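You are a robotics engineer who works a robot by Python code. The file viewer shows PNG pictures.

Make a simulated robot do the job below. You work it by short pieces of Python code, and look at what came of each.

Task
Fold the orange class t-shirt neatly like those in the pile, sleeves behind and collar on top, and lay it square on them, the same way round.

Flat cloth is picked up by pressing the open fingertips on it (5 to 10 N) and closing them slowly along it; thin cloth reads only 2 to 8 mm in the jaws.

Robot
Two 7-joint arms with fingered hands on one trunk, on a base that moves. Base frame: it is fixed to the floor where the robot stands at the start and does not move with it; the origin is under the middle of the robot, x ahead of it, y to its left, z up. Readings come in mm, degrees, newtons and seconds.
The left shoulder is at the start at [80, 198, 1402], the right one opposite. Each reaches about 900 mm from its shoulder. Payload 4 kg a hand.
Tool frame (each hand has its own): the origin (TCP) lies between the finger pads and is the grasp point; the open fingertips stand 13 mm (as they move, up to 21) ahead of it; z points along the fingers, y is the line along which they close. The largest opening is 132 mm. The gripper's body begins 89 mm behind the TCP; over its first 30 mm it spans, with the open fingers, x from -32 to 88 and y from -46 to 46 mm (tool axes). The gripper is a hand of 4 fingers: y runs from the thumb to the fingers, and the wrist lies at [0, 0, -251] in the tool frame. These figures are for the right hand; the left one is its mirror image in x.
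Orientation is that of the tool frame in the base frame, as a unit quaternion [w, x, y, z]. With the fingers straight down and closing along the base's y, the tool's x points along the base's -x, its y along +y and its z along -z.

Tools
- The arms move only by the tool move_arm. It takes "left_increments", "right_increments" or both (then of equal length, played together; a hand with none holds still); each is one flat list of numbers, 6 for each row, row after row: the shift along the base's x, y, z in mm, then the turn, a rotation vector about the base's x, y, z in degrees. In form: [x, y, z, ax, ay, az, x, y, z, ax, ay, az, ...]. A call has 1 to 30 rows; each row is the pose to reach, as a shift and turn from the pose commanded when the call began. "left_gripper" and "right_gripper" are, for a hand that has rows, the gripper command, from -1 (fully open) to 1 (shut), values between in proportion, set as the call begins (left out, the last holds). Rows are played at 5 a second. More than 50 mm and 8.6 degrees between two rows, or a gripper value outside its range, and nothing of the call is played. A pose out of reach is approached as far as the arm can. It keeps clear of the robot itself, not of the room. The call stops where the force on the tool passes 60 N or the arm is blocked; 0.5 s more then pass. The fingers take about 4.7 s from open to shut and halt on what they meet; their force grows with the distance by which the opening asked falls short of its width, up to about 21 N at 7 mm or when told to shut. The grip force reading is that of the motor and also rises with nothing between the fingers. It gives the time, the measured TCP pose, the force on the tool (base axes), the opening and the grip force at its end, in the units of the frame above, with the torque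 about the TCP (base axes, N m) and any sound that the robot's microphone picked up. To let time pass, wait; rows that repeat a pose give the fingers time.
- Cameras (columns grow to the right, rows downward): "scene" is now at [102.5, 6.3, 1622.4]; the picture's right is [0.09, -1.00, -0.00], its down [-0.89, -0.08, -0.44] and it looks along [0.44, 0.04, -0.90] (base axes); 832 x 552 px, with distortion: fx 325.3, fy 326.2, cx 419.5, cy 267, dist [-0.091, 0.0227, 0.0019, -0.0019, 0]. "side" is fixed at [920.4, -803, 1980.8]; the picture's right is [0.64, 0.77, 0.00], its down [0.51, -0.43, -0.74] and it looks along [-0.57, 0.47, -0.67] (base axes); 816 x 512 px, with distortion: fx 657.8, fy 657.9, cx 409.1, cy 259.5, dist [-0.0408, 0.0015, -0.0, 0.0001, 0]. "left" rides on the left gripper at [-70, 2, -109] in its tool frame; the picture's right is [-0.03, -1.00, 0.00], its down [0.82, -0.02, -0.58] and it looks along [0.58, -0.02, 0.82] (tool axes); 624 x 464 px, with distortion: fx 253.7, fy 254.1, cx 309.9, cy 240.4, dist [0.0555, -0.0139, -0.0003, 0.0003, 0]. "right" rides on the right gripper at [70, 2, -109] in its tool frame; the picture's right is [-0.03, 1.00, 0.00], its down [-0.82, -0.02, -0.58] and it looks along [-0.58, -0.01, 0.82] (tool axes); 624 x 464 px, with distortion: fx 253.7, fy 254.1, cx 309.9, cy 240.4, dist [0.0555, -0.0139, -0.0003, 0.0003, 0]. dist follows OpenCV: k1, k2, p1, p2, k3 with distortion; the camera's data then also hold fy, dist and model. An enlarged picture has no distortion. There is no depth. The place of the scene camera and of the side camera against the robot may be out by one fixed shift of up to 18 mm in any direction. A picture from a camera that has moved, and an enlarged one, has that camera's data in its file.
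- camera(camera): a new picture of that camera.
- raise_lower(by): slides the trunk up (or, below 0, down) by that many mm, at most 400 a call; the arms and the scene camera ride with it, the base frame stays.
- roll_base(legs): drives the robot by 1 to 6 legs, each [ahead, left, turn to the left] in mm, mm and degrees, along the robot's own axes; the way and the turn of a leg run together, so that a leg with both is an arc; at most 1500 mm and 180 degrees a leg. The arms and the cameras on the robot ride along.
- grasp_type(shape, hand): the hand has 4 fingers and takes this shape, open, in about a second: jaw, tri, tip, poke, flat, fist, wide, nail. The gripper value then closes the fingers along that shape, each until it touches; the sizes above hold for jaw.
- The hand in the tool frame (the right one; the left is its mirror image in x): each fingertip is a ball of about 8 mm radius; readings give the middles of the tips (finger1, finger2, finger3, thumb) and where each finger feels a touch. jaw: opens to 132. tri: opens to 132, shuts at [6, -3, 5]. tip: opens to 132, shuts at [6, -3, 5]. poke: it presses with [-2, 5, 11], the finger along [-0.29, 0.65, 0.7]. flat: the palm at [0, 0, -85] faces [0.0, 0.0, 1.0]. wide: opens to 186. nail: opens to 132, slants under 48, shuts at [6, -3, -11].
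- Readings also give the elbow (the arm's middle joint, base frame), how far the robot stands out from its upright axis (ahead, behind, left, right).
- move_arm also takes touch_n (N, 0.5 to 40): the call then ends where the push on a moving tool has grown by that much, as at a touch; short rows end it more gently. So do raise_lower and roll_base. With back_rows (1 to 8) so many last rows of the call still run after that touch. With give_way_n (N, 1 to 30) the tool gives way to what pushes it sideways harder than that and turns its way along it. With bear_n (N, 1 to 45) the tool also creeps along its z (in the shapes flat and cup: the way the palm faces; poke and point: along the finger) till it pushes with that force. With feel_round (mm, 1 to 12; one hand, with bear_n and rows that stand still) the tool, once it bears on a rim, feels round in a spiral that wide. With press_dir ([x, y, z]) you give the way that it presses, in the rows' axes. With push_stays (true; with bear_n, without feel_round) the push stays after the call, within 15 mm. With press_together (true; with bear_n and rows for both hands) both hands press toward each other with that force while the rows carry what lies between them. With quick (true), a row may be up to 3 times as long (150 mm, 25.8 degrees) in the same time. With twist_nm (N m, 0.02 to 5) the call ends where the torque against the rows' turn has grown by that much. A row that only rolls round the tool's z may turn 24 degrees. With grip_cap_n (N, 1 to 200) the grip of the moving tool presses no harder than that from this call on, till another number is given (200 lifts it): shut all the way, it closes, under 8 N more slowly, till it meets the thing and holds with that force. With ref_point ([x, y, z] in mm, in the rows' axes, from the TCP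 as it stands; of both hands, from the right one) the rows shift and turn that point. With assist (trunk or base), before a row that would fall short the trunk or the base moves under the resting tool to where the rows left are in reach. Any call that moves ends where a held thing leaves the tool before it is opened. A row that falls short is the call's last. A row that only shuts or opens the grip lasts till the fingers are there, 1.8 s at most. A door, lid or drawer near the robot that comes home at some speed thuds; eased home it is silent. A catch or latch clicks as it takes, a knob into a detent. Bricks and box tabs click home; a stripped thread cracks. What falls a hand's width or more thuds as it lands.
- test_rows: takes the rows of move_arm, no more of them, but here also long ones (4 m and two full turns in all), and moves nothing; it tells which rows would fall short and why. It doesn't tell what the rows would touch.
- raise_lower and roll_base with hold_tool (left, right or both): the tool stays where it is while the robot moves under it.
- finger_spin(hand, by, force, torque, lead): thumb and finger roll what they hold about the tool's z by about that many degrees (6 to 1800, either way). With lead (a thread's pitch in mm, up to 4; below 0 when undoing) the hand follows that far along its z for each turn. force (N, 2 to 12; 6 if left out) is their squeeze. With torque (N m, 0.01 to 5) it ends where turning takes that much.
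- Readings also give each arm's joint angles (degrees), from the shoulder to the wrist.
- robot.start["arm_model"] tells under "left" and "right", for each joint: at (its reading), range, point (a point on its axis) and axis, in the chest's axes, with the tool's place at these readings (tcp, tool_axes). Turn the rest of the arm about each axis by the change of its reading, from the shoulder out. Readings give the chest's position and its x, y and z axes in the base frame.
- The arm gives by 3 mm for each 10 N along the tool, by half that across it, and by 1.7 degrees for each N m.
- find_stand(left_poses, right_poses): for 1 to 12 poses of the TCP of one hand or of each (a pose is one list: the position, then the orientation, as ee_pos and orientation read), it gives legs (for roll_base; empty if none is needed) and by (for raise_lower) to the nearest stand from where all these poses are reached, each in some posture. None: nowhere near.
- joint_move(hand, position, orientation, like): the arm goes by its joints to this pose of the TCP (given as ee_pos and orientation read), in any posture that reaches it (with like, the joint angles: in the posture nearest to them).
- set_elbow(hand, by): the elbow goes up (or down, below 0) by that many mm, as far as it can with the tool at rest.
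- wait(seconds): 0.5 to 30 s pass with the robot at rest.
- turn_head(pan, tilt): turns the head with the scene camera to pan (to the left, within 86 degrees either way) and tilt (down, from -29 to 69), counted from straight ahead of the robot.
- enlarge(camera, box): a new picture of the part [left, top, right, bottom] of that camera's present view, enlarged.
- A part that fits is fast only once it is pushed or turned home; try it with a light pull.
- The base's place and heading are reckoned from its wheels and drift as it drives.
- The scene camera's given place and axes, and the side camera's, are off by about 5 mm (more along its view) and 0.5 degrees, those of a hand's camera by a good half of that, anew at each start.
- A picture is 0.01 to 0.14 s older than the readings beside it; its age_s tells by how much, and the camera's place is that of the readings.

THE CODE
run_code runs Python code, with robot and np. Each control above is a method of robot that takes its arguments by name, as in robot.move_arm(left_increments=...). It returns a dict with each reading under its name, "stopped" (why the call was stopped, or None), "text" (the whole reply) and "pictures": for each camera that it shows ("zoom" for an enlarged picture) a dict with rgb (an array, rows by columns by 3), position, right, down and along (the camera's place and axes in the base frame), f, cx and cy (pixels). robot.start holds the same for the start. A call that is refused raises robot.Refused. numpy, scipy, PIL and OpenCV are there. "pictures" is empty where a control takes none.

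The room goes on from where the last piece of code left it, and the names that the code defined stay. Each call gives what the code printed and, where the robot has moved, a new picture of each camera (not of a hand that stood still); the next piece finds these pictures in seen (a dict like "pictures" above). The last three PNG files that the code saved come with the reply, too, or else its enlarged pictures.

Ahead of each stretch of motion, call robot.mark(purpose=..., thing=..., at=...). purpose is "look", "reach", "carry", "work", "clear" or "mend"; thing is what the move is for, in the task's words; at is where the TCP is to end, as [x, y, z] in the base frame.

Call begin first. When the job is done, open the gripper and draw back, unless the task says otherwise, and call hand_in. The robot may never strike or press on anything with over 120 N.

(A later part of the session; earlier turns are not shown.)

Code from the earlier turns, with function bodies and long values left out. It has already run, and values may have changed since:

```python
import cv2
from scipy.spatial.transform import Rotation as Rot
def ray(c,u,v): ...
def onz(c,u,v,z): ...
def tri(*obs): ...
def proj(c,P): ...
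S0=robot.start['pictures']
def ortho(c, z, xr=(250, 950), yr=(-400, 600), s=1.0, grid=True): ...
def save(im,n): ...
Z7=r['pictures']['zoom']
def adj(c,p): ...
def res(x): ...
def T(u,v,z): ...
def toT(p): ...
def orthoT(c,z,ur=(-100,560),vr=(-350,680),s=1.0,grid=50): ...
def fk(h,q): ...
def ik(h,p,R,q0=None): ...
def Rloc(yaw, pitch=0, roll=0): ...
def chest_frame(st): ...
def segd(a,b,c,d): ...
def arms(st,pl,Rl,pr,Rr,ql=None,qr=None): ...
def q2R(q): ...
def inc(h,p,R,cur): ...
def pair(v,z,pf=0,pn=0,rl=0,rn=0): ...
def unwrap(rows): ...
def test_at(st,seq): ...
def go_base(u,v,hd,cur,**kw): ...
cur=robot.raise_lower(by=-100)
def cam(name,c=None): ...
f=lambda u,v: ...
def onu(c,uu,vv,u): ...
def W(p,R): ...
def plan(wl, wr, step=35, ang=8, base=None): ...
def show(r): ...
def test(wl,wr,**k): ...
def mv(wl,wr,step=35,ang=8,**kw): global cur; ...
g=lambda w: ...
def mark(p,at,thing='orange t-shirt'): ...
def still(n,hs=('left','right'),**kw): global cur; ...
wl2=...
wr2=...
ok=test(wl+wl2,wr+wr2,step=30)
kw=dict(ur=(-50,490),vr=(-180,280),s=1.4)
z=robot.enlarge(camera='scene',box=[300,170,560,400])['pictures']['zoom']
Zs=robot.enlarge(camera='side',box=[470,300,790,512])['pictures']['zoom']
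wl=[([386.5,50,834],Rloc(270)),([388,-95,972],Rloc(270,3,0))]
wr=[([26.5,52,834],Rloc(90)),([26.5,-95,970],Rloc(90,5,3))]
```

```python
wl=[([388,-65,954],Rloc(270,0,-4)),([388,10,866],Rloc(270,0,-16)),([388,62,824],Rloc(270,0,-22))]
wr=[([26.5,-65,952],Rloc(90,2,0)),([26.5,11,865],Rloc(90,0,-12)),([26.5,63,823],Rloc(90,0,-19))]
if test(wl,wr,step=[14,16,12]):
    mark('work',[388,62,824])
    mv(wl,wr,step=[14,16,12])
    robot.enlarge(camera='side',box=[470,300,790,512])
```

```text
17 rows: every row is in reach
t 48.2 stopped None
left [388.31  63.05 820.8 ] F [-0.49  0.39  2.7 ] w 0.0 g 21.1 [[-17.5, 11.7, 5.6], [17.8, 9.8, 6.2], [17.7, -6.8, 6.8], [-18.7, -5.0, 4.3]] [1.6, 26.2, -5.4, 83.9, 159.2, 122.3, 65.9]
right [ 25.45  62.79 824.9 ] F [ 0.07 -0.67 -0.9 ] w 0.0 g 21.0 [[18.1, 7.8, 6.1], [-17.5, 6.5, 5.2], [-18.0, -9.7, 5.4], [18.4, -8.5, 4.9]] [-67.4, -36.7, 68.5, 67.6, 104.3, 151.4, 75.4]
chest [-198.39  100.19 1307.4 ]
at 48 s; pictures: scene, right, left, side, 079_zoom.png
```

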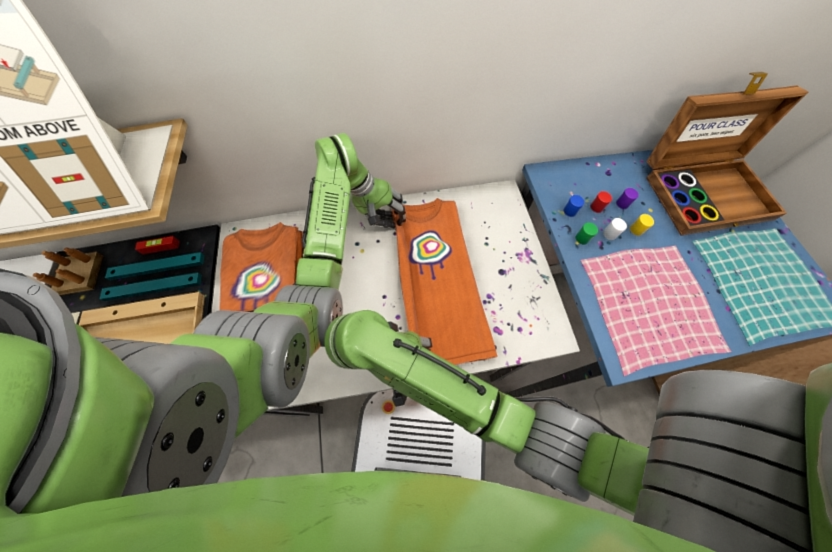

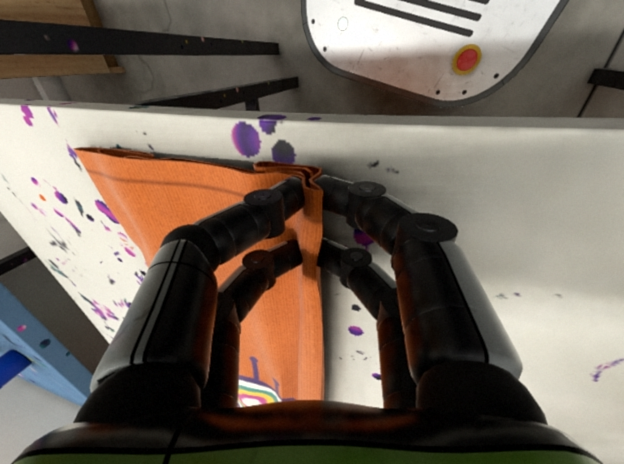

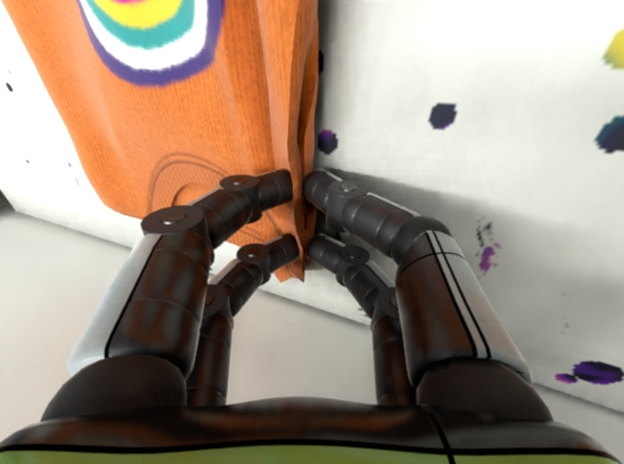

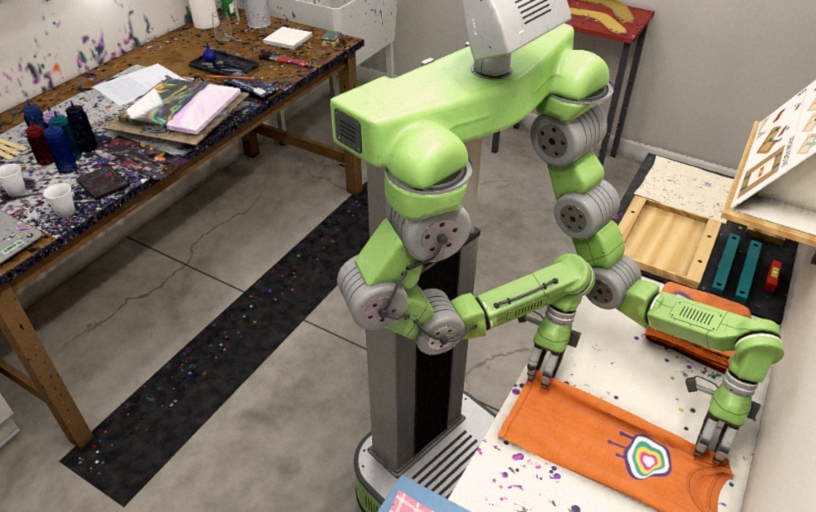

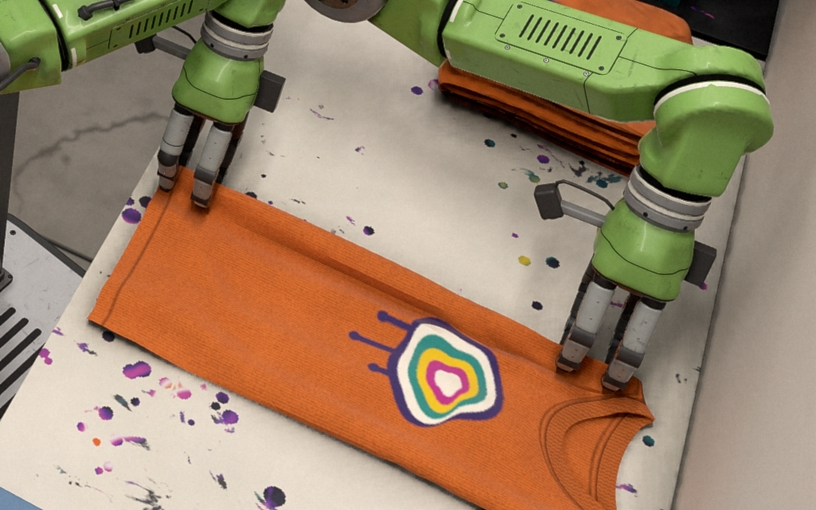

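```python
mark('clear',[380,75,885])
mv([([388,68,826],Rloc(270,0,-22))],[([26.5,68,824],Rloc(90,0,-18))],step=3)
mv([([388,74,835],Rloc(270,0,-20))],[([27,73,833],Rloc(90,0,-16))],step=1.25,left_gripper=g(50),right_gripper=g(50))
wl=[([386,78,868],Rloc(270,0,-12)),([350,100,900],Rloc(255,0,-4))]
wr=[([28,74,868],Rloc(90,0,-9)),([65,15,900],Rloc(105,0,0))]
if test(wl,wr,step=[18,30]): mv(wl,wr,step=[18,30])
kw=dict(ur=(-50,490),vr=(-180,280),s=1.4)
z=robot.enlarge(camera='scene',box=[300,170,560,400])['pictures']['zoom']
Zs=robot.enlarge(camera='side',box=[470,300,790,512])['pictures']['zoom']
save(Zs['rgb'],'b.png')
save(np.hstack([orthoT(cam('scene',z),806,**kw),orthoT(cam('side',Zs),806,**kw)]),'a.png')
```

```text
t 49.6 stopped None
left [387.75  68.8  822.5 ] F [-1.27 -0.28  1.8 ] w 0.0 g 20.8 [[-17.5, 11.7, 5.6], [17.8, 9.8, 6.2], [17.7, -6.8, 6.8], [-18.7, -5.0, 4.3]] [2.2, 25.7, -5.1, 84.6, 158.7, 123.3, 64.9]
right [ 25.49  67.25 825.  ] F [-0.35 -2.11 -0.9 ] w 0.0 g 21.1 [[18.1, 7.8, 6.1], [-17.5, 6.5, 5.2], [-18.0, -9.7, 5.4], [18.4, -8.5, 4.9]] [-67.6, -36.1, 67.8, 68.1, 105.0, 151.1, 76.0]
chest [-198.42  100.09 1307.4 ] 
t 52.0 stopped None
left [387.73  74.24 832.2 ] F [-0.18  1.24  0.2 ] w 49.9 g 0.1 [[-18.5, 32.9, 4.6], [17.8, 34.0, 5.0], [17.9, -33.0, 4.3], [-19.1, -33.4, 5.5]] [2.0, 25.7, -3.9, 85.5, 154.6, 127.3, 63.1]
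right [ 26.22  72.42 834.4 ] F [-1.45  0.11 -1.7 ] w 50.3 g 0.0 [[17.9, 34.2, 5.2], [-18.2, 33.5, 5.4], [-18.2, -33.1, 5.1], [18.7, -33.5, 5.4]] [-66.9, -36.9, 69.1, 69.4, 105.9, 151.9, 74.8]
chest [-198.46  100.   1307.4 ] 
5 rows: every row is in reach
t 53.5 stopped None
left [349.95 100.16 896.6 ] F [0.92 0.19 0.3 ] w 49.9 g 0.0 [[-18.5, 32.9, 4.6], [17.8, 34.0, 5.0], [17.9, -33.0, 4.3], [-19.1, -33.4, 5.5]] [-4.3, 12.3, 23.4, 84.1, 109.1, 165.1, 21.6]
right [ 63.92  13.82 901.9 ] F [-0.02 -0.63 -0.8 ] w 50.3 g 0.2 [[17.9, 34.2, 5.2], [-18.2, 33.5, 5.4], [-18.2, -33.1, 5.1], [18.7, -33.5, 5.4]] [-43.1, -54.9, 82.6, 83.2, 122.8, 144.4, 45.7]
chest [-198.75   99.79 1306.9 ]
at 54 s; pictures: scene, right, left, side, b.png, a.png
```

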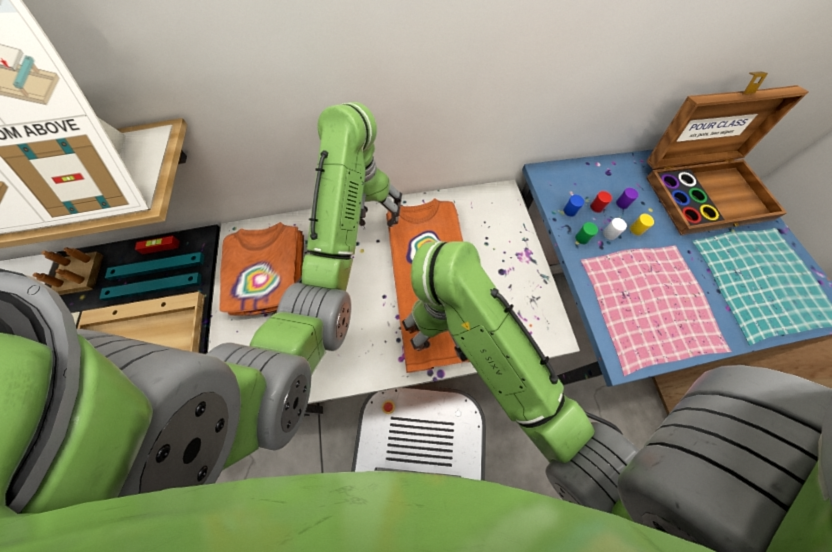

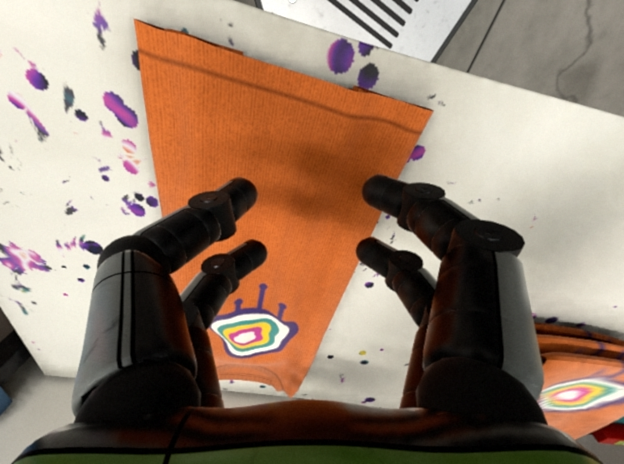

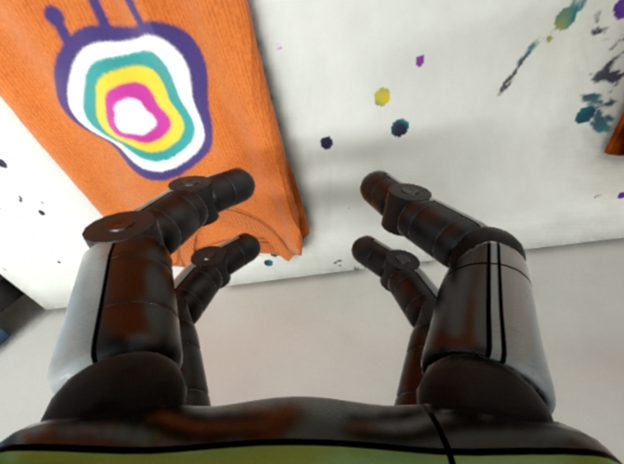

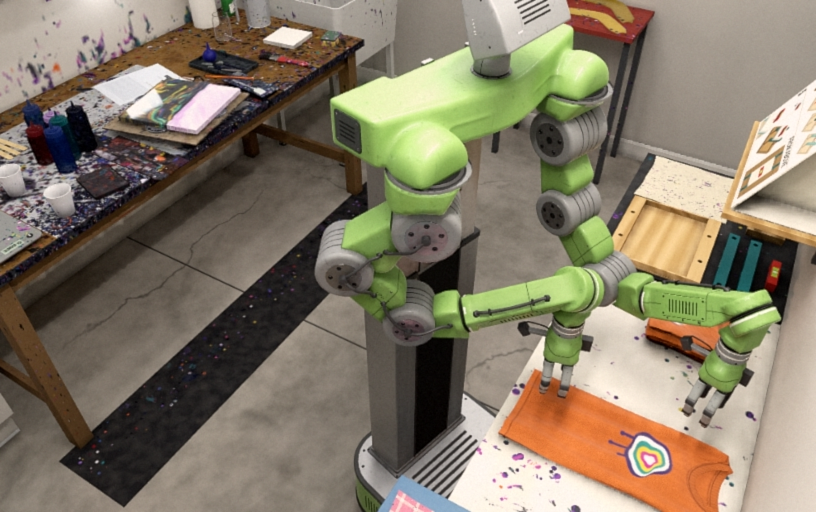

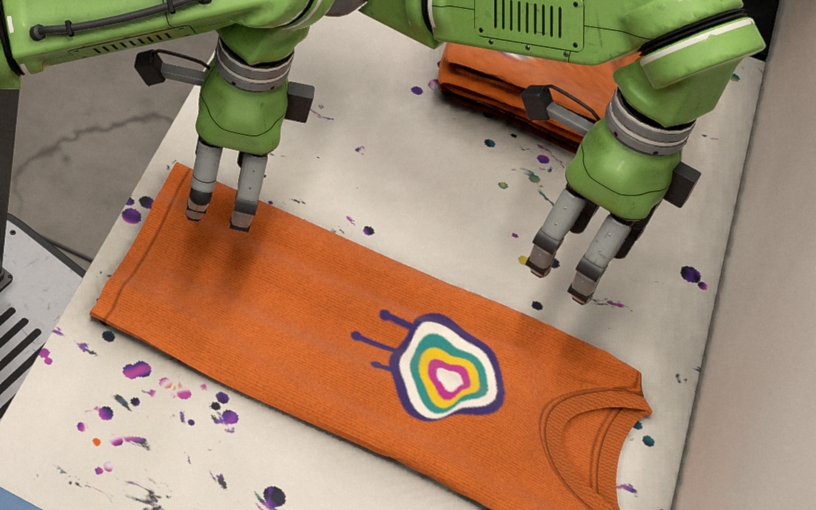

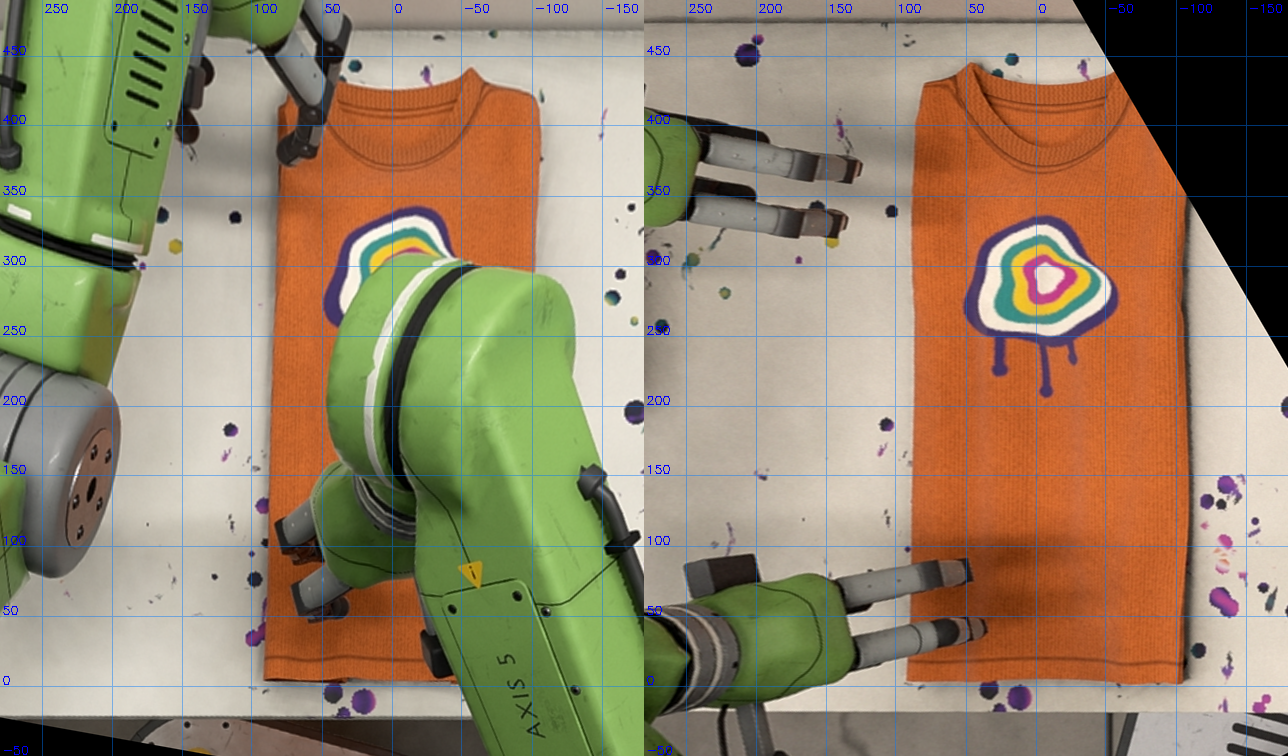

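```python
zp=robot.enlarge(camera='scene',box=[205,205,325,325])['pictures']['zoom']
zb=robot.enlarge(camera='side',box=[740,200,816,300])['pictures']['zoom']
# height of the pile top from the best match of two views
def gray(im): 
    a=im.astype(np.float32);return a[...,1]/(a.sum(2)+1)
for nm,ur,vr in[('print',(215,300),(345,455)),('collar',(335,415),(330,460))]:
    sc_=[]
    for z in np.arange(835,870,1.):
        a=orthoT(cam('scene',zp),z,ur=ur,vr=vr,grid=0);b=orthoT(cam('side',Z7),z,ur=ur,vr=vr,grid=0)
        a=gray(a).ravel();b=gray(b).ravel();sc_.append((np.corrcoef(a,b)[0,1],z))
    print(nm,max(sc_))
save(np.hstack([orthoT(cam('scene',zp),852,ur=(150,450),vr=(270,530),s=2.2),orthoT(cam('side',Z7),852,ur=(150,450),vr=(270,530),s=2.2)]),'a.png')
save(zb['rgb'],'b.png')
# finger joints (shut) in the right tool frame, from the hand camera's earlier picture
ct=dict(S0['right']);ct.update(position=np.array([70,2,-109.]),right=np.array([-0.03,1,0]),down=np.array([-0.82,-0.02,-0.58]),along=np.array([-0.58,-0.01,0.82]))
for nm,uv in[('DIP',(258,199)),('DIP',(369,190)),('PIP',(186,234)),('PIP',(430,229)),('PIP edge',(160,242)),('PIP edge',(458,232))]:
    o,d=ray(ct,*uv);print(nm,o+d*(28-o[0])/d[0])
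def test_at(st,seq):
    c,Rc=chest_frame(st);c0=np.array(cur['chest position']);Rn=Rot.from_euler('z',cur['robot x, y, heading'][2],degrees=True).as_matrix();L=[];Rr=[]
    M=Rn@Rc.T
    for pl,Rl,pr,R_ in seq:
        L+=inc('left',c0+M@(np.array(pl)-c),M@Rl,cur);Rr+=inc('right',c0+M@(np.array(pr)-c),M@R_,cur)
    t=robot.test_rows(left_increments=unwrap(L),right_increments=unwrap(Rr))['text']
    return '\n'.join(l for l in t.split('\n') if 'fingertips' not in l)
def duo(u,v,z,p,h=66.5): return([u,v+h,z],Rloc(180,p),[u,v-h,z],Rloc(180,p))
seq=[([260,110,900],Rloc(215),[170,-90,900],Rloc(145)),duo(212,-8.5,860,0),duo(212,-8.5,816,0),duo(215,-8.5,920,25),duo(220,-8.5,1030,55),duo(220,200,1085,80),duo(220,395,1080,97),duo(400,395,1058,100),duo(300,395,965,80),duo(205,395,880,45)]
for st in[(-200,100,-15,1307),(-280,200,0,1307),(-300,200,0,1307),(-300,220,0,1360),(-320,200,0,1307)]:
    print(st,test_at(st,seq))
```

```text
print (np.float64(0.9794211181893141), np.float64(850.0))
collar (np.float64(0.3720887936309883), np.float64(840.0))
DIP [ 28.   -18.07 -21.9 ]
DIP [ 28.    24.29 -16.7 ]
PIP [ 28.   -35.92 -44.72]
PIP [ 28.    36.54 -45.32]
PIP edge [ 28.   -41.75 -48.61]
PIP edge [ 28.    43.54 -47.26]
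(-200, 100, -15, 1307) left hand would fall short: row 6, 7, 8, 9, 10 (row 6: joint 2, 4 at its end (1 is at the shoulder); short by 41.0 mm and 5.0 degrees; another posture of the arm reaches the last pose; with assist the robot looks for a place from which the rows are in reach)
right hand would fall short: row 6, 7, 8, 9, 10 (row 6: the arm would meet the other arm; short by 11.0 mm and 1.0 degrees; the last pose is in reach with the trunk moved by 50.0 mm; with assist the robot looks for a place from which the rows are in reach)
(-280, 200, 0, 1307) left hand would fall short: row 7, 8, 10 (row 7: joint 2, 5 at its end (1 is at the shoulder); short by 63.0 mm and 6.0 degrees; another posture of the arm reaches the last pose; with assist the robot looks for a place from which the rows are in reach)
right hand would fall short: row 7 (row 7: the arm would meet the other arm; short by 21.0 mm and 2.0 degrees; the last pose is in reach with the trunk moved by 100.0 mm; with assist the robot looks for a place from which the rows are in reach)
(-300, 200, 0, 1307) left hand would fall short: row 7, 8, 10 (row 7: joint 2, 5 at its end (1 is at the shoulder); short by 63.0 mm and 6.0 degrees; another posture of the arm reaches the last pose; with assist the robot looks for a place from which the rows are in reach)
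right hand would fall short: row 7 (row 7: the arm would meet the other arm; short by 20.0 mm and 2.0 degrees; the last pose is in reach with the trunk moved by 100.0 mm; with assist the robot looks for a place from which the rows are in reach)
(-300, 220, 0, 1360) left hand would fall short: row 7, 8, 9, 10 (row 7: the arm would meet the robot's body; short by 24.0 mm and 2.0 degrees; another posture of the arm reaches the last pose; with assist the robot looks for a place from which the rows are in reach)
right hand would fall short: row 5, 6 (row 5: joint 5 at its end (1 is at the shoulder); short by 33.0 mm and 10.0 degrees; the last pose is in reach with the trunk moved by 50.0 mm; with assist the robot looks for a place from which the rows are in reach)
(-320, 200, 0, 1307) left hand would fall short: row 7, 8, 10 (row 7: joint 2, 5 at its end (1 is at the shoulder); short by 63.0 mm and 6.0 degrees; another posture of the arm reaches the last pose; with assist the robot looks for a place from which the rows are in reach)
right hand would fall short: row 7 (row 7: the arm would meet the other arm; short by 18.0 mm and 2.0 degrees; the last pose is in reach with the trunk moved by 100.0 mm; with assist the robot looks for a place from which the rows are in reach)
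at 54 s; pictures: scene, side, a.png, b.png
```

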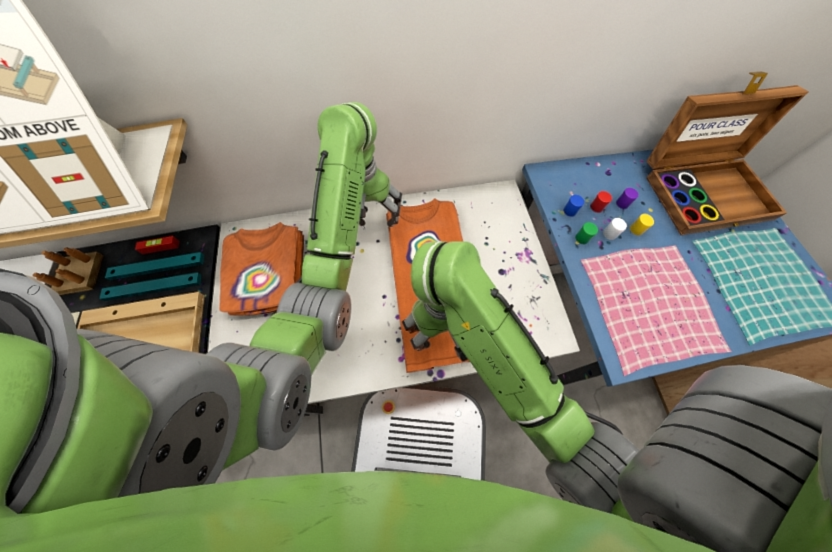

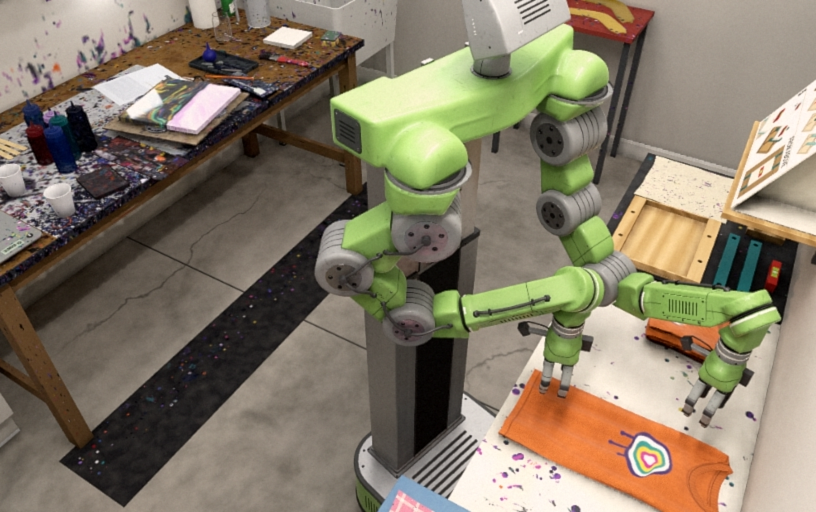

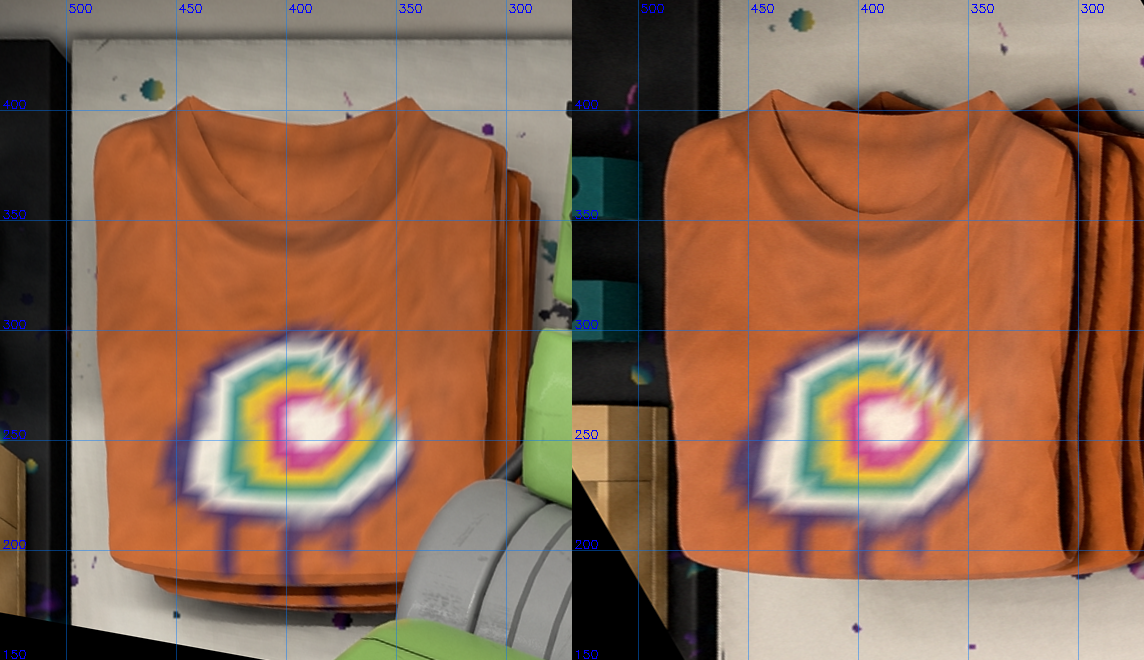

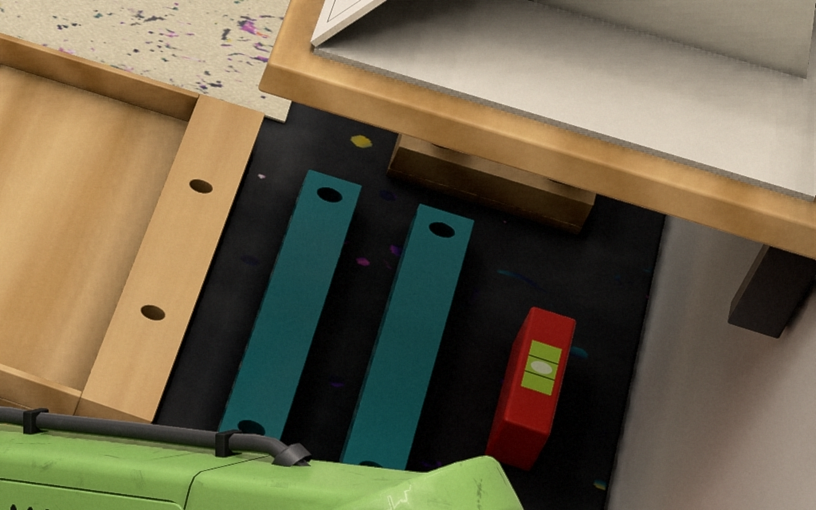

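```python
def mkseq(P=98,pe=45):
    return [([260,110,900],Rloc(215),[170,-90,900],Rloc(145)),duo(212,-8.5,860,0),duo(212,-8.5,816,0),duo(225,-8.5,900,15),duo(270,0,1020,45),duo(370,100,1050,70),duo(400,230,1050,P-8),duo(402,395,1048,P),duo(350,395,1000,85),duo(280,395,935,62),duo(205,395,878,pe)]
for st in[(-280,200,0,1307),(-300,200,0,1307),(-300,250,0,1307),(-320,230,0,1307),(-280,200,10,1307),(-280,160,15,1307),(-300,220,0,1250),(-300,220,0,1380)]:
    print(st,test_at(st,mkseq()))
```

```text
(-280, 200, 0, 1307) left hand would fall short: row 9, 11 (row 9: the arm would meet the robot's body; short by 44.0 mm and 9.0 degrees; another posture of the arm reaches the last pose; with assist the robot looks for a place from which the rows are in reach)
(-300, 200, 0, 1307) left hand would fall short: row 9, 10, 11 (row 9: the arm would meet the robot's body; short by 24.0 mm and 4.0 degrees; another posture of the arm reaches the last pose; with assist the robot looks for a place from which the rows are in reach)
(-300, 250, 0, 1307) left hand would fall short: row 10, 11 (row 10: joint 3 at its end (1 is at the shoulder); short by 82.0 mm and 23.0 degrees; another posture of the arm reaches the last pose; with assist the robot looks for a place from which the rows are in reach)
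right hand would fall short: row 6 (row 6: joint 5 at its end (1 is at the shoulder); short by 30.0 mm and 5.0 degrees; another posture of the arm reaches the last pose; with assist the robot looks for a place from which the rows are in reach)
(-320, 230, 0, 1307) left hand would fall short: row 10, 11 (row 10: the arm would meet the robot's body; short by 21.0 mm and 5.0 degrees; another posture of the arm reaches the last pose; with assist the robot looks for a place from which the rows are in reach)
(-280, 200, 10, 1307) left hand would fall short: row 4, 11 (row 4: the arm would meet the other arm; short by 52.0 mm and 11.0 degrees; another posture of the arm reaches the last pose; with assist the robot looks for a place from which the rows are in reach)
right hand would fall short: row 1, 2, 3, 4 (row 1: the arm would meet the robot's body; short by 144.0 mm and 6.0 degrees; another posture of the arm reaches the last pose; with assist the robot looks for a place from which the rows are in reach)
(-280, 160, 15, 1307) left hand would fall short: row 4 (row 4: the arm would meet the other arm; short by 46.0 mm and 9.0 degrees; another posture of the arm reaches the last pose; with assist the robot looks for a place from which the rows are in reach)
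right hand would fall short: row 1, 2, 3, 4 (row 1: the arm would meet the robot's body; short by 138.0 mm and 4.0 degrees; another posture of the arm reaches the last pose; with assist the robot looks for a place from which the rows are in reach)
(-300, 220, 0, 1250) left hand would fall short: row 10, 11 (row 10: the arm would meet the robot's body; short by 67.0 mm and 18.0 degrees; another posture of the arm reaches the last pose; with assist the robot looks for a place from which the rows are in reach)
(-300, 220, 0, 1380) left hand would fall short: row 8, 9, 11 (row 8: joint 7 at its end (1 is at the shoulder); short by 41.0 mm and 2.0 degrees; the last pose is in reach with the trunk moved by -50.0 mm; with assist the robot looks for a place from which the rows are in reach)
right hand would fall short: row 6 (row 6: joint 5 at its end (1 is at the shoulder); short by 96.0 mm and 17.0 degrees; another posture of the arm reaches the last pose; with assist the robot looks for a place from which the rows are in reach)
at 54 s; pictures: scene, side
```

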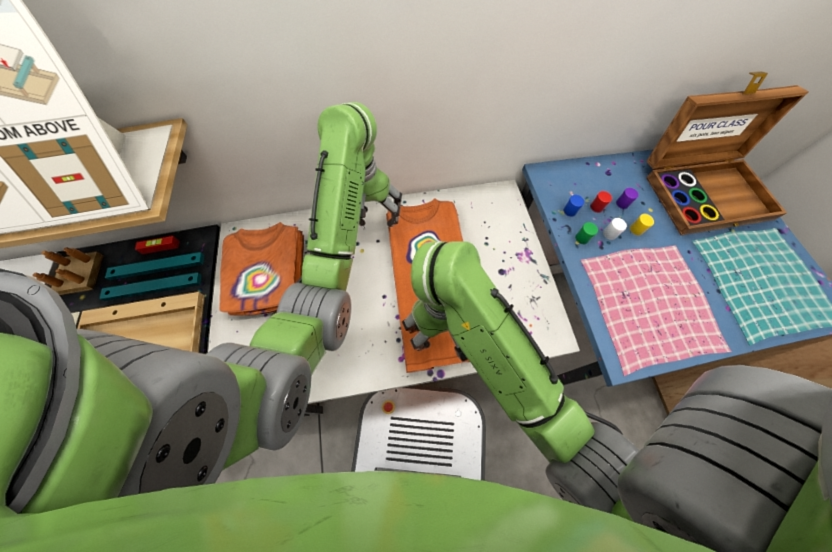

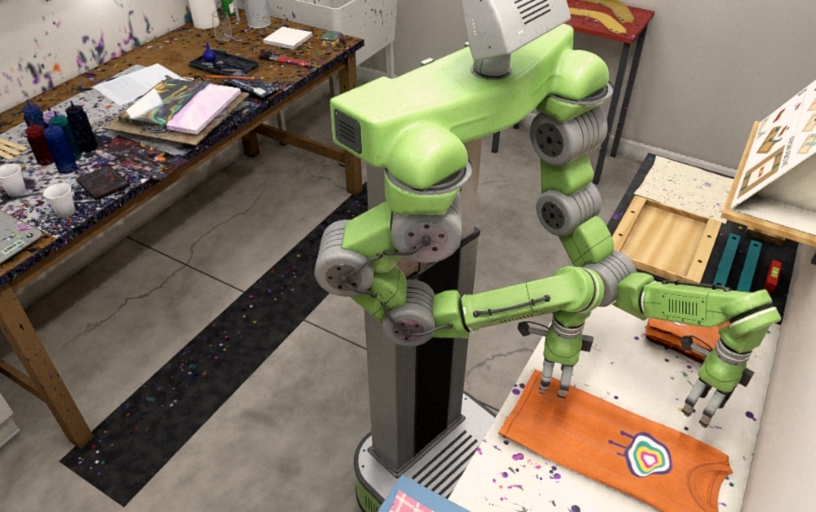

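```python
wl=[([270,85,880],Rloc(215)),([212,58,845],Rloc(180)),([212,58,816],Rloc(180)),([212,58,900],Rloc(180,10)),([215,58,1070],Rloc(180,38))]
wr=[([160,-65,880],Rloc(148)),([212,-75,845],Rloc(180)),([212,-75,816],Rloc(180)),([212,-75,900],Rloc(180,10)),([215,-75,1070],Rloc(180,38))]
test(wl,wr,step=45)
def mk2(P=98,pe=45,u0=140):
    return [([260,560,950],Rloc(215),[170,290,950],Rloc(145)),duo(u0+30,395,900,10),duo(u0,395,1070,38),duo(220,395,1065,60),duo(280,395,1055,78),duo(340,395,1050,90),duo(402,395,1048,P),duo(350,395,1000,85),duo(280,395,935,62),duo(205,395,878,pe),duo(170,395,900,pe)]
for st in[(-280,395,0,1307),(-300,395,0,1307),(-330,395,0,1307),(-300,370,0,1307),(-300,395,0,1380),(-330,395,0,1250)]:
    print(st,test_at(st,mk2(u0=st[0]+430)))
```

```text
18 rows: every row is in reach
(-280, 395, 0, 1307) every row is in reach
(-300, 395, 0, 1307) every row is in reach
(-330, 395, 0, 1307) every row is in reach
(-300, 370, 0, 1307) every row is in reach
(-300, 395, 0, 1380) every row is in reach
(-330, 395, 0, 1250) every row is in reach
at 54 s; pictures: scene, side
```

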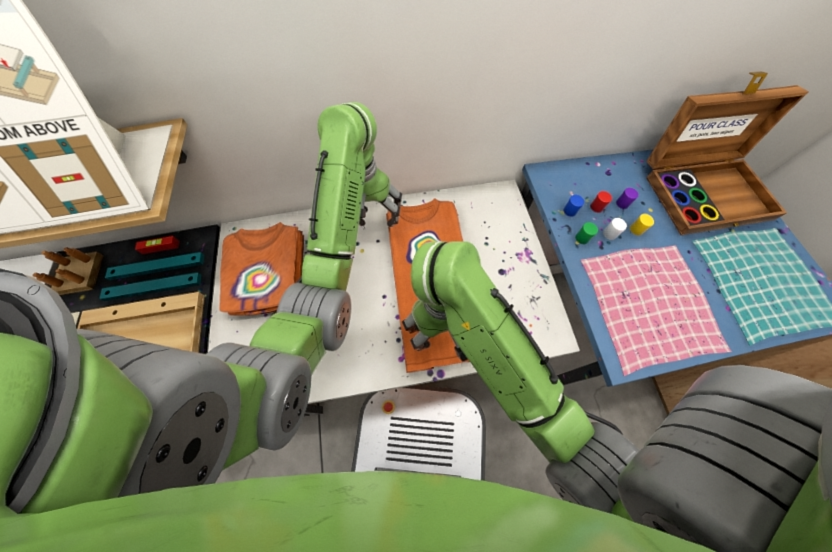

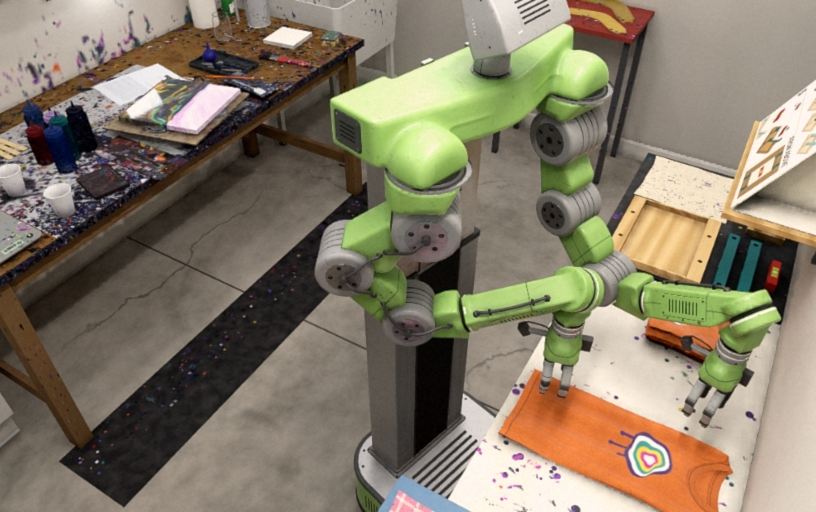

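```python
wl=[([270,85,882],Rloc(215)),([212,58,840],Rloc(180))]
wr=[([160,-65,882],Rloc(148)),([212,-75,840],Rloc(180))]
mark('reach',[212,58,840])
mv(wl,wr,step=30,left_gripper=g(60),right_gripper=g(60))
kw=dict(ur=(100,320),vr=(-140,130),s=2.2)
save(np.hstack([orthoT(cam('left',cur['pictures']['left']),806,**kw),orthoT(cam('right',cur['pictures']['right']),806,**kw)]),'a.png')
```

```text
t 56.4 stopped None
left [211.45  58.69 836.5 ] F [1.02 0.16 1.7 ] w 59.3 g 0.0 [[-18.1, 38.1, 4.7], [17.3, 37.9, 5.5], [17.9, -38.0, 5.3], [-18.8, -37.9, 5.2]] [-21.5, -14.1, 36.3, 90.7, 119.3, 148.3, -23.3]
right [210.49 -75.84 840.8 ] F [-1.92  1.45  0.3 ] w 59.3 g 0.1 [[19.0, 38.5, 4.7], [-17.5, 38.5, 4.6], [-18.2, -36.7, 5.2], [18.6, -37.6, 4.5]] [-20.9, -25.6, 76.2, 48.9, 136.7, 123.7, -37.3]
chest [-199.     99.67 1307.7 ] 
Traceback (most recent call last):
  File "code30", line 7, in <module>
    save(np.hstack([orthoT(cam('left',cur['pictures']['left']),806,**kw),orthoT(cam('right',cur['pictures']['right']),806,**kw)]),'a.png')
                                      ~~~~~~~~~~~~~~~^^^^^^^^
KeyError: 'left'
at 56 s; pictures: scene, right, left, side
```

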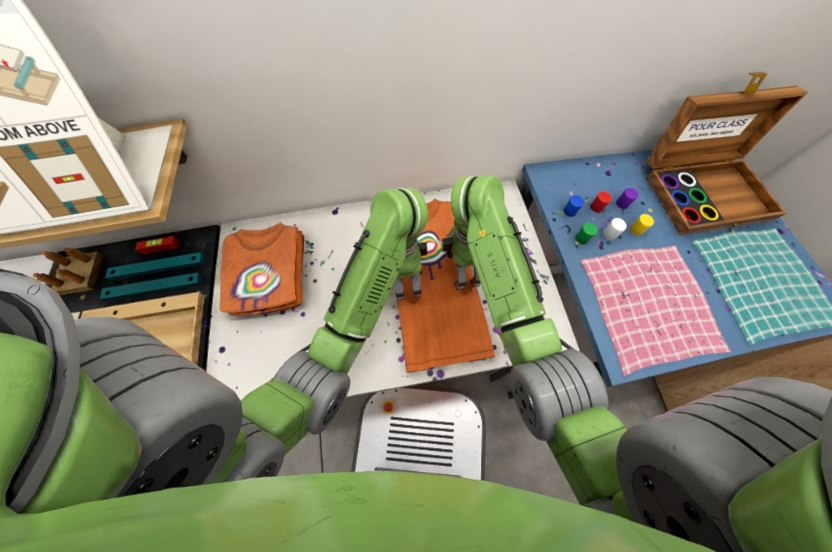

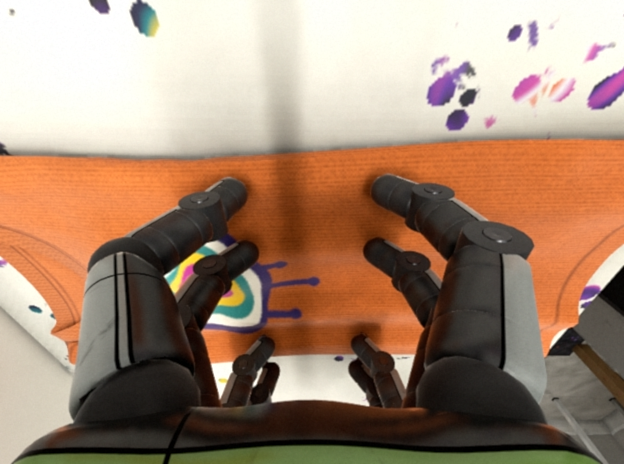

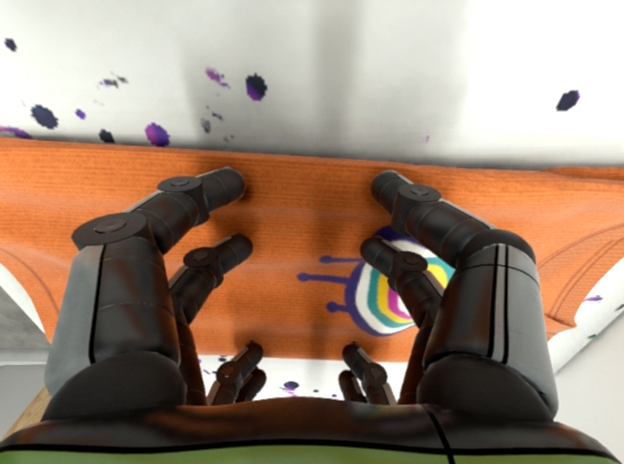

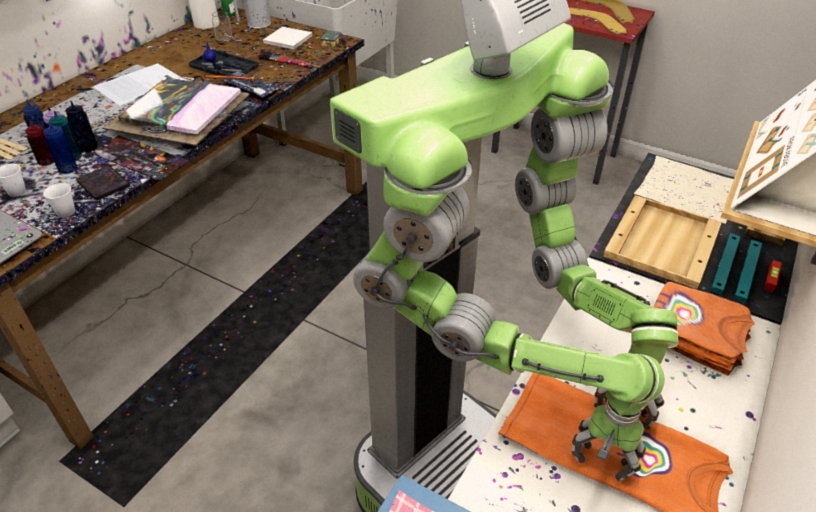

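```python
kw=dict(ur=(100,320),vr=(-140,130),s=2.2)
ims=[]
for h in('left','right'):
    im=orthoT(seen[h],807,**kw)
    for v0 in(58,-75):
        for du in(-38,38):
            for dv in(-18,18): cv2.circle(im,(int((130-v0-dv)*2.2),int((320-212-du)*2.2)),17,(0,255,0),1)
    ims.append(im)
save(np.hstack(ims),'a.png')
```

```text
at 56 s; pictures: a.png
```

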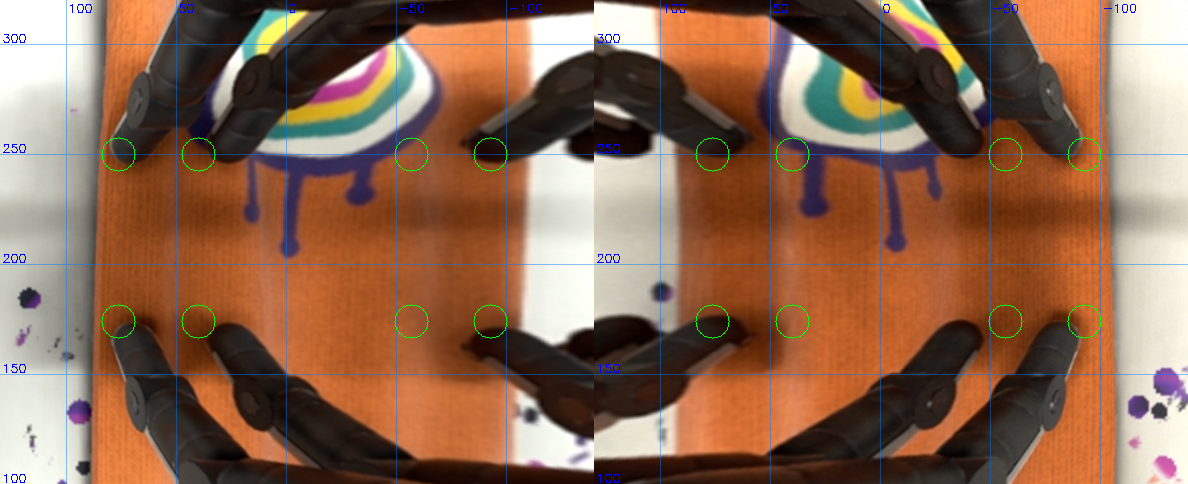

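```python
mark('reach',[212,58,818])
mv([([212,57,825],Rloc(180))],[([213,-74,823],Rloc(180))],step=9)
still(6,bear_n=8)
mark('work',[212,57,818])
still(13,bear_n=8,left_gripper=1,right_gripper=1)
robot.enlarge(camera='right',box=[170,110,450,320]);robot.enlarge(camera='left',box=[170,110,450,320])
```

```text
t 57.4 stopped None
left [211.54  57.48 822.3 ] F [ 1.18 -0.86  1.3 ] w 59.3 g 0.0 [[-18.1, 38.1, 4.7], [17.3, 37.9, 5.5], [17.9, -38.0, 5.3], [-18.8, -37.9, 5.2]] [-21.7, -12.7, 32.6, 91.2, 122.6, 144.1, -19.8]
right [211.72 -74.8  824.8 ] F [-0.45  1.98  0.6 ] w 59.3 g 0.0 [[19.0, 38.5, 4.7], [-17.5, 38.5, 4.6], [-18.2, -36.7, 5.2], [18.6, -37.6, 4.5]] [-21.1, -24.3, 73.2, 48.9, 138.4, 120.8, -35.4]
chest [-199.1   99.7 1307.7] 
t 59.0 stopped None
left [211.94  57.12 817.7 ] F [-0.67 -0.07  7.5 ] w 59.7 g 0.0 [[-18.1, 38.1, 4.7], [17.3, 37.9, 5.5], [17.9, -38.0, 5.3], [-18.2, -38.4, 4.9]] [-21.6, -12.1, 31.4, 91.1, 123.9, 142.6, -18.6]
right [211.83 -74.52 817.5 ] F [-1.94  1.67  6.3 ] w 59.7 g 0.0 [[19.0, 38.5, 4.7], [-17.5, 38.5, 4.6], [-17.3, -37.4, 4.8], [18.6, -37.6, 4.5]] [-21.0, -23.7, 71.7, 48.9, 139.4, 119.3, -34.6]
chest [-200.2   99.9 1307.8] 
t 64.6 stopped None
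left [211.52  56.85 817.7 ] F [0.94 0.83 7.5 ] w 0.0 g 21.1 [[-17.7, 11.5, 6.4], [17.6, 13.0, 5.1], [18.4, -7.1, 4.5], [-17.5, -5.7, 4.3]] [-21.6, -12.1, 31.3, 91.2, 124.0, 142.5, -18.6]
right [213.01 -74.21 817.3 ] F [-2.32  0.64  7.8 ] w 0.0 g 20.7 [[18.2, 12.7, 5.7], [-17.9, 10.9, 5.2], [-17.7, -8.1, 5.2], [18.9, -4.8, 5.7]] [-21.0, -23.3, 71.4, 48.8, 139.4, 119.2, -34.5]
chest [-200.29   99.93 1307.7 ]
at 65 s; pictures: scene, right, left, side, 118_zoom.png, 119_zoom.png
```

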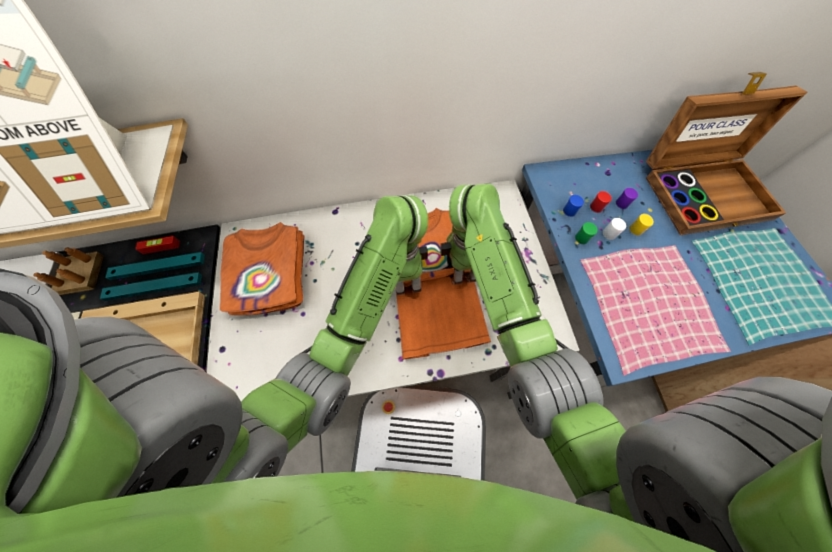

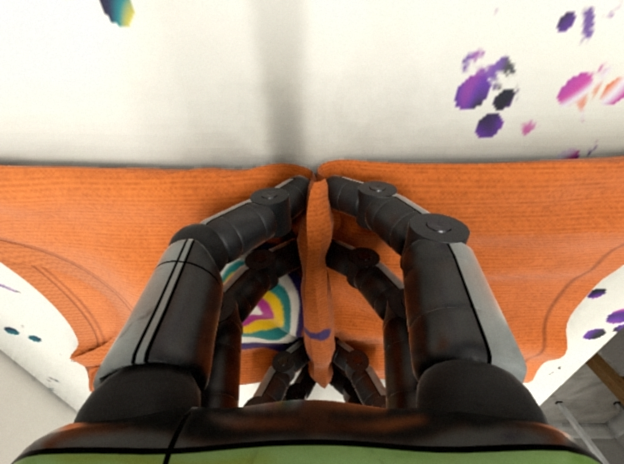

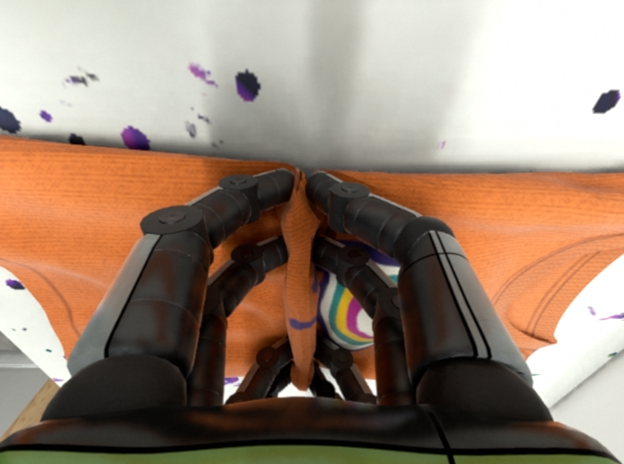

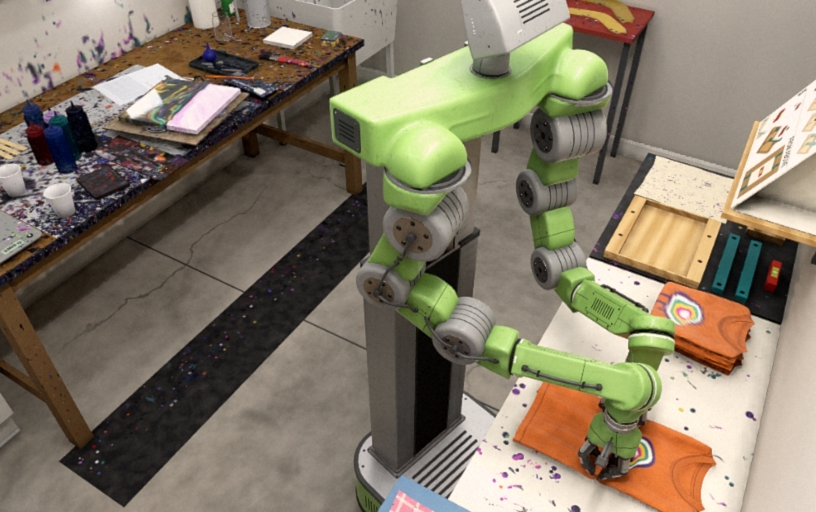

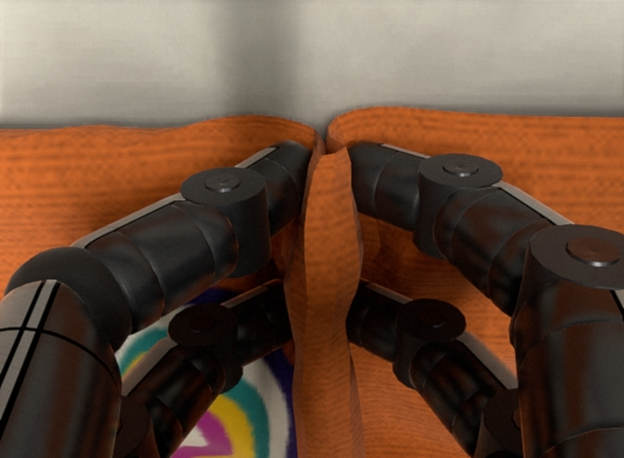

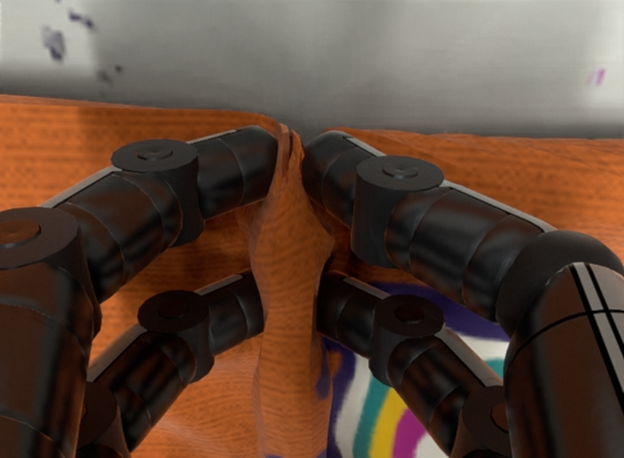

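```python
wl=[([212,57.5,840],Rloc(180)),([212,58,920],Rloc(180,10)),([215,58,1072],Rloc(180,38))]
wr=[([213,-74.5,840],Rloc(180)),([213,-75,918],Rloc(180,10)),([216,-75,1069],Rloc(180,38))]
if test(wl,wr,step=[11,16,18]):
    mark('carry',[215,58,1072])
    mv(wl,wr,step=[11,16,18])
    robot.enlarge(camera='side',box=[520,250,780,480])
```

```text
18 rows: every row is in reach
t 72.0 stopped None
left [ 215.79   58.05 1069.  ] F [-1.3  0.8 -1.7] w 0.0 g 21.5 [[-17.7, 11.5, 6.4], [18.4, 10.6, 3.4], [18.2, -7.7, 6.1], [-17.5, -5.7, 4.3]] [-42.7, -39.3, 73.9, 103.6, 86.9, 146.2, -21.4]
right [ 214.99  -75.47 1064.  ] F [-0.43  2.61 -2.8 ] w 0.0 g 20.9 [[17.5, 12.6, 5.2], [-17.9, 10.9, 5.2], [-17.6, -9.3, 4.5], [18.8, -5.0, 6.3]] [-24.4, -47.4, 79.3, 102.7, 133.6, 119.5, -34.7]
chest [-199.41   99.71 1311.6 ]
at 72 s; pictures: scene, right, left, side, 123_zoom.png
```

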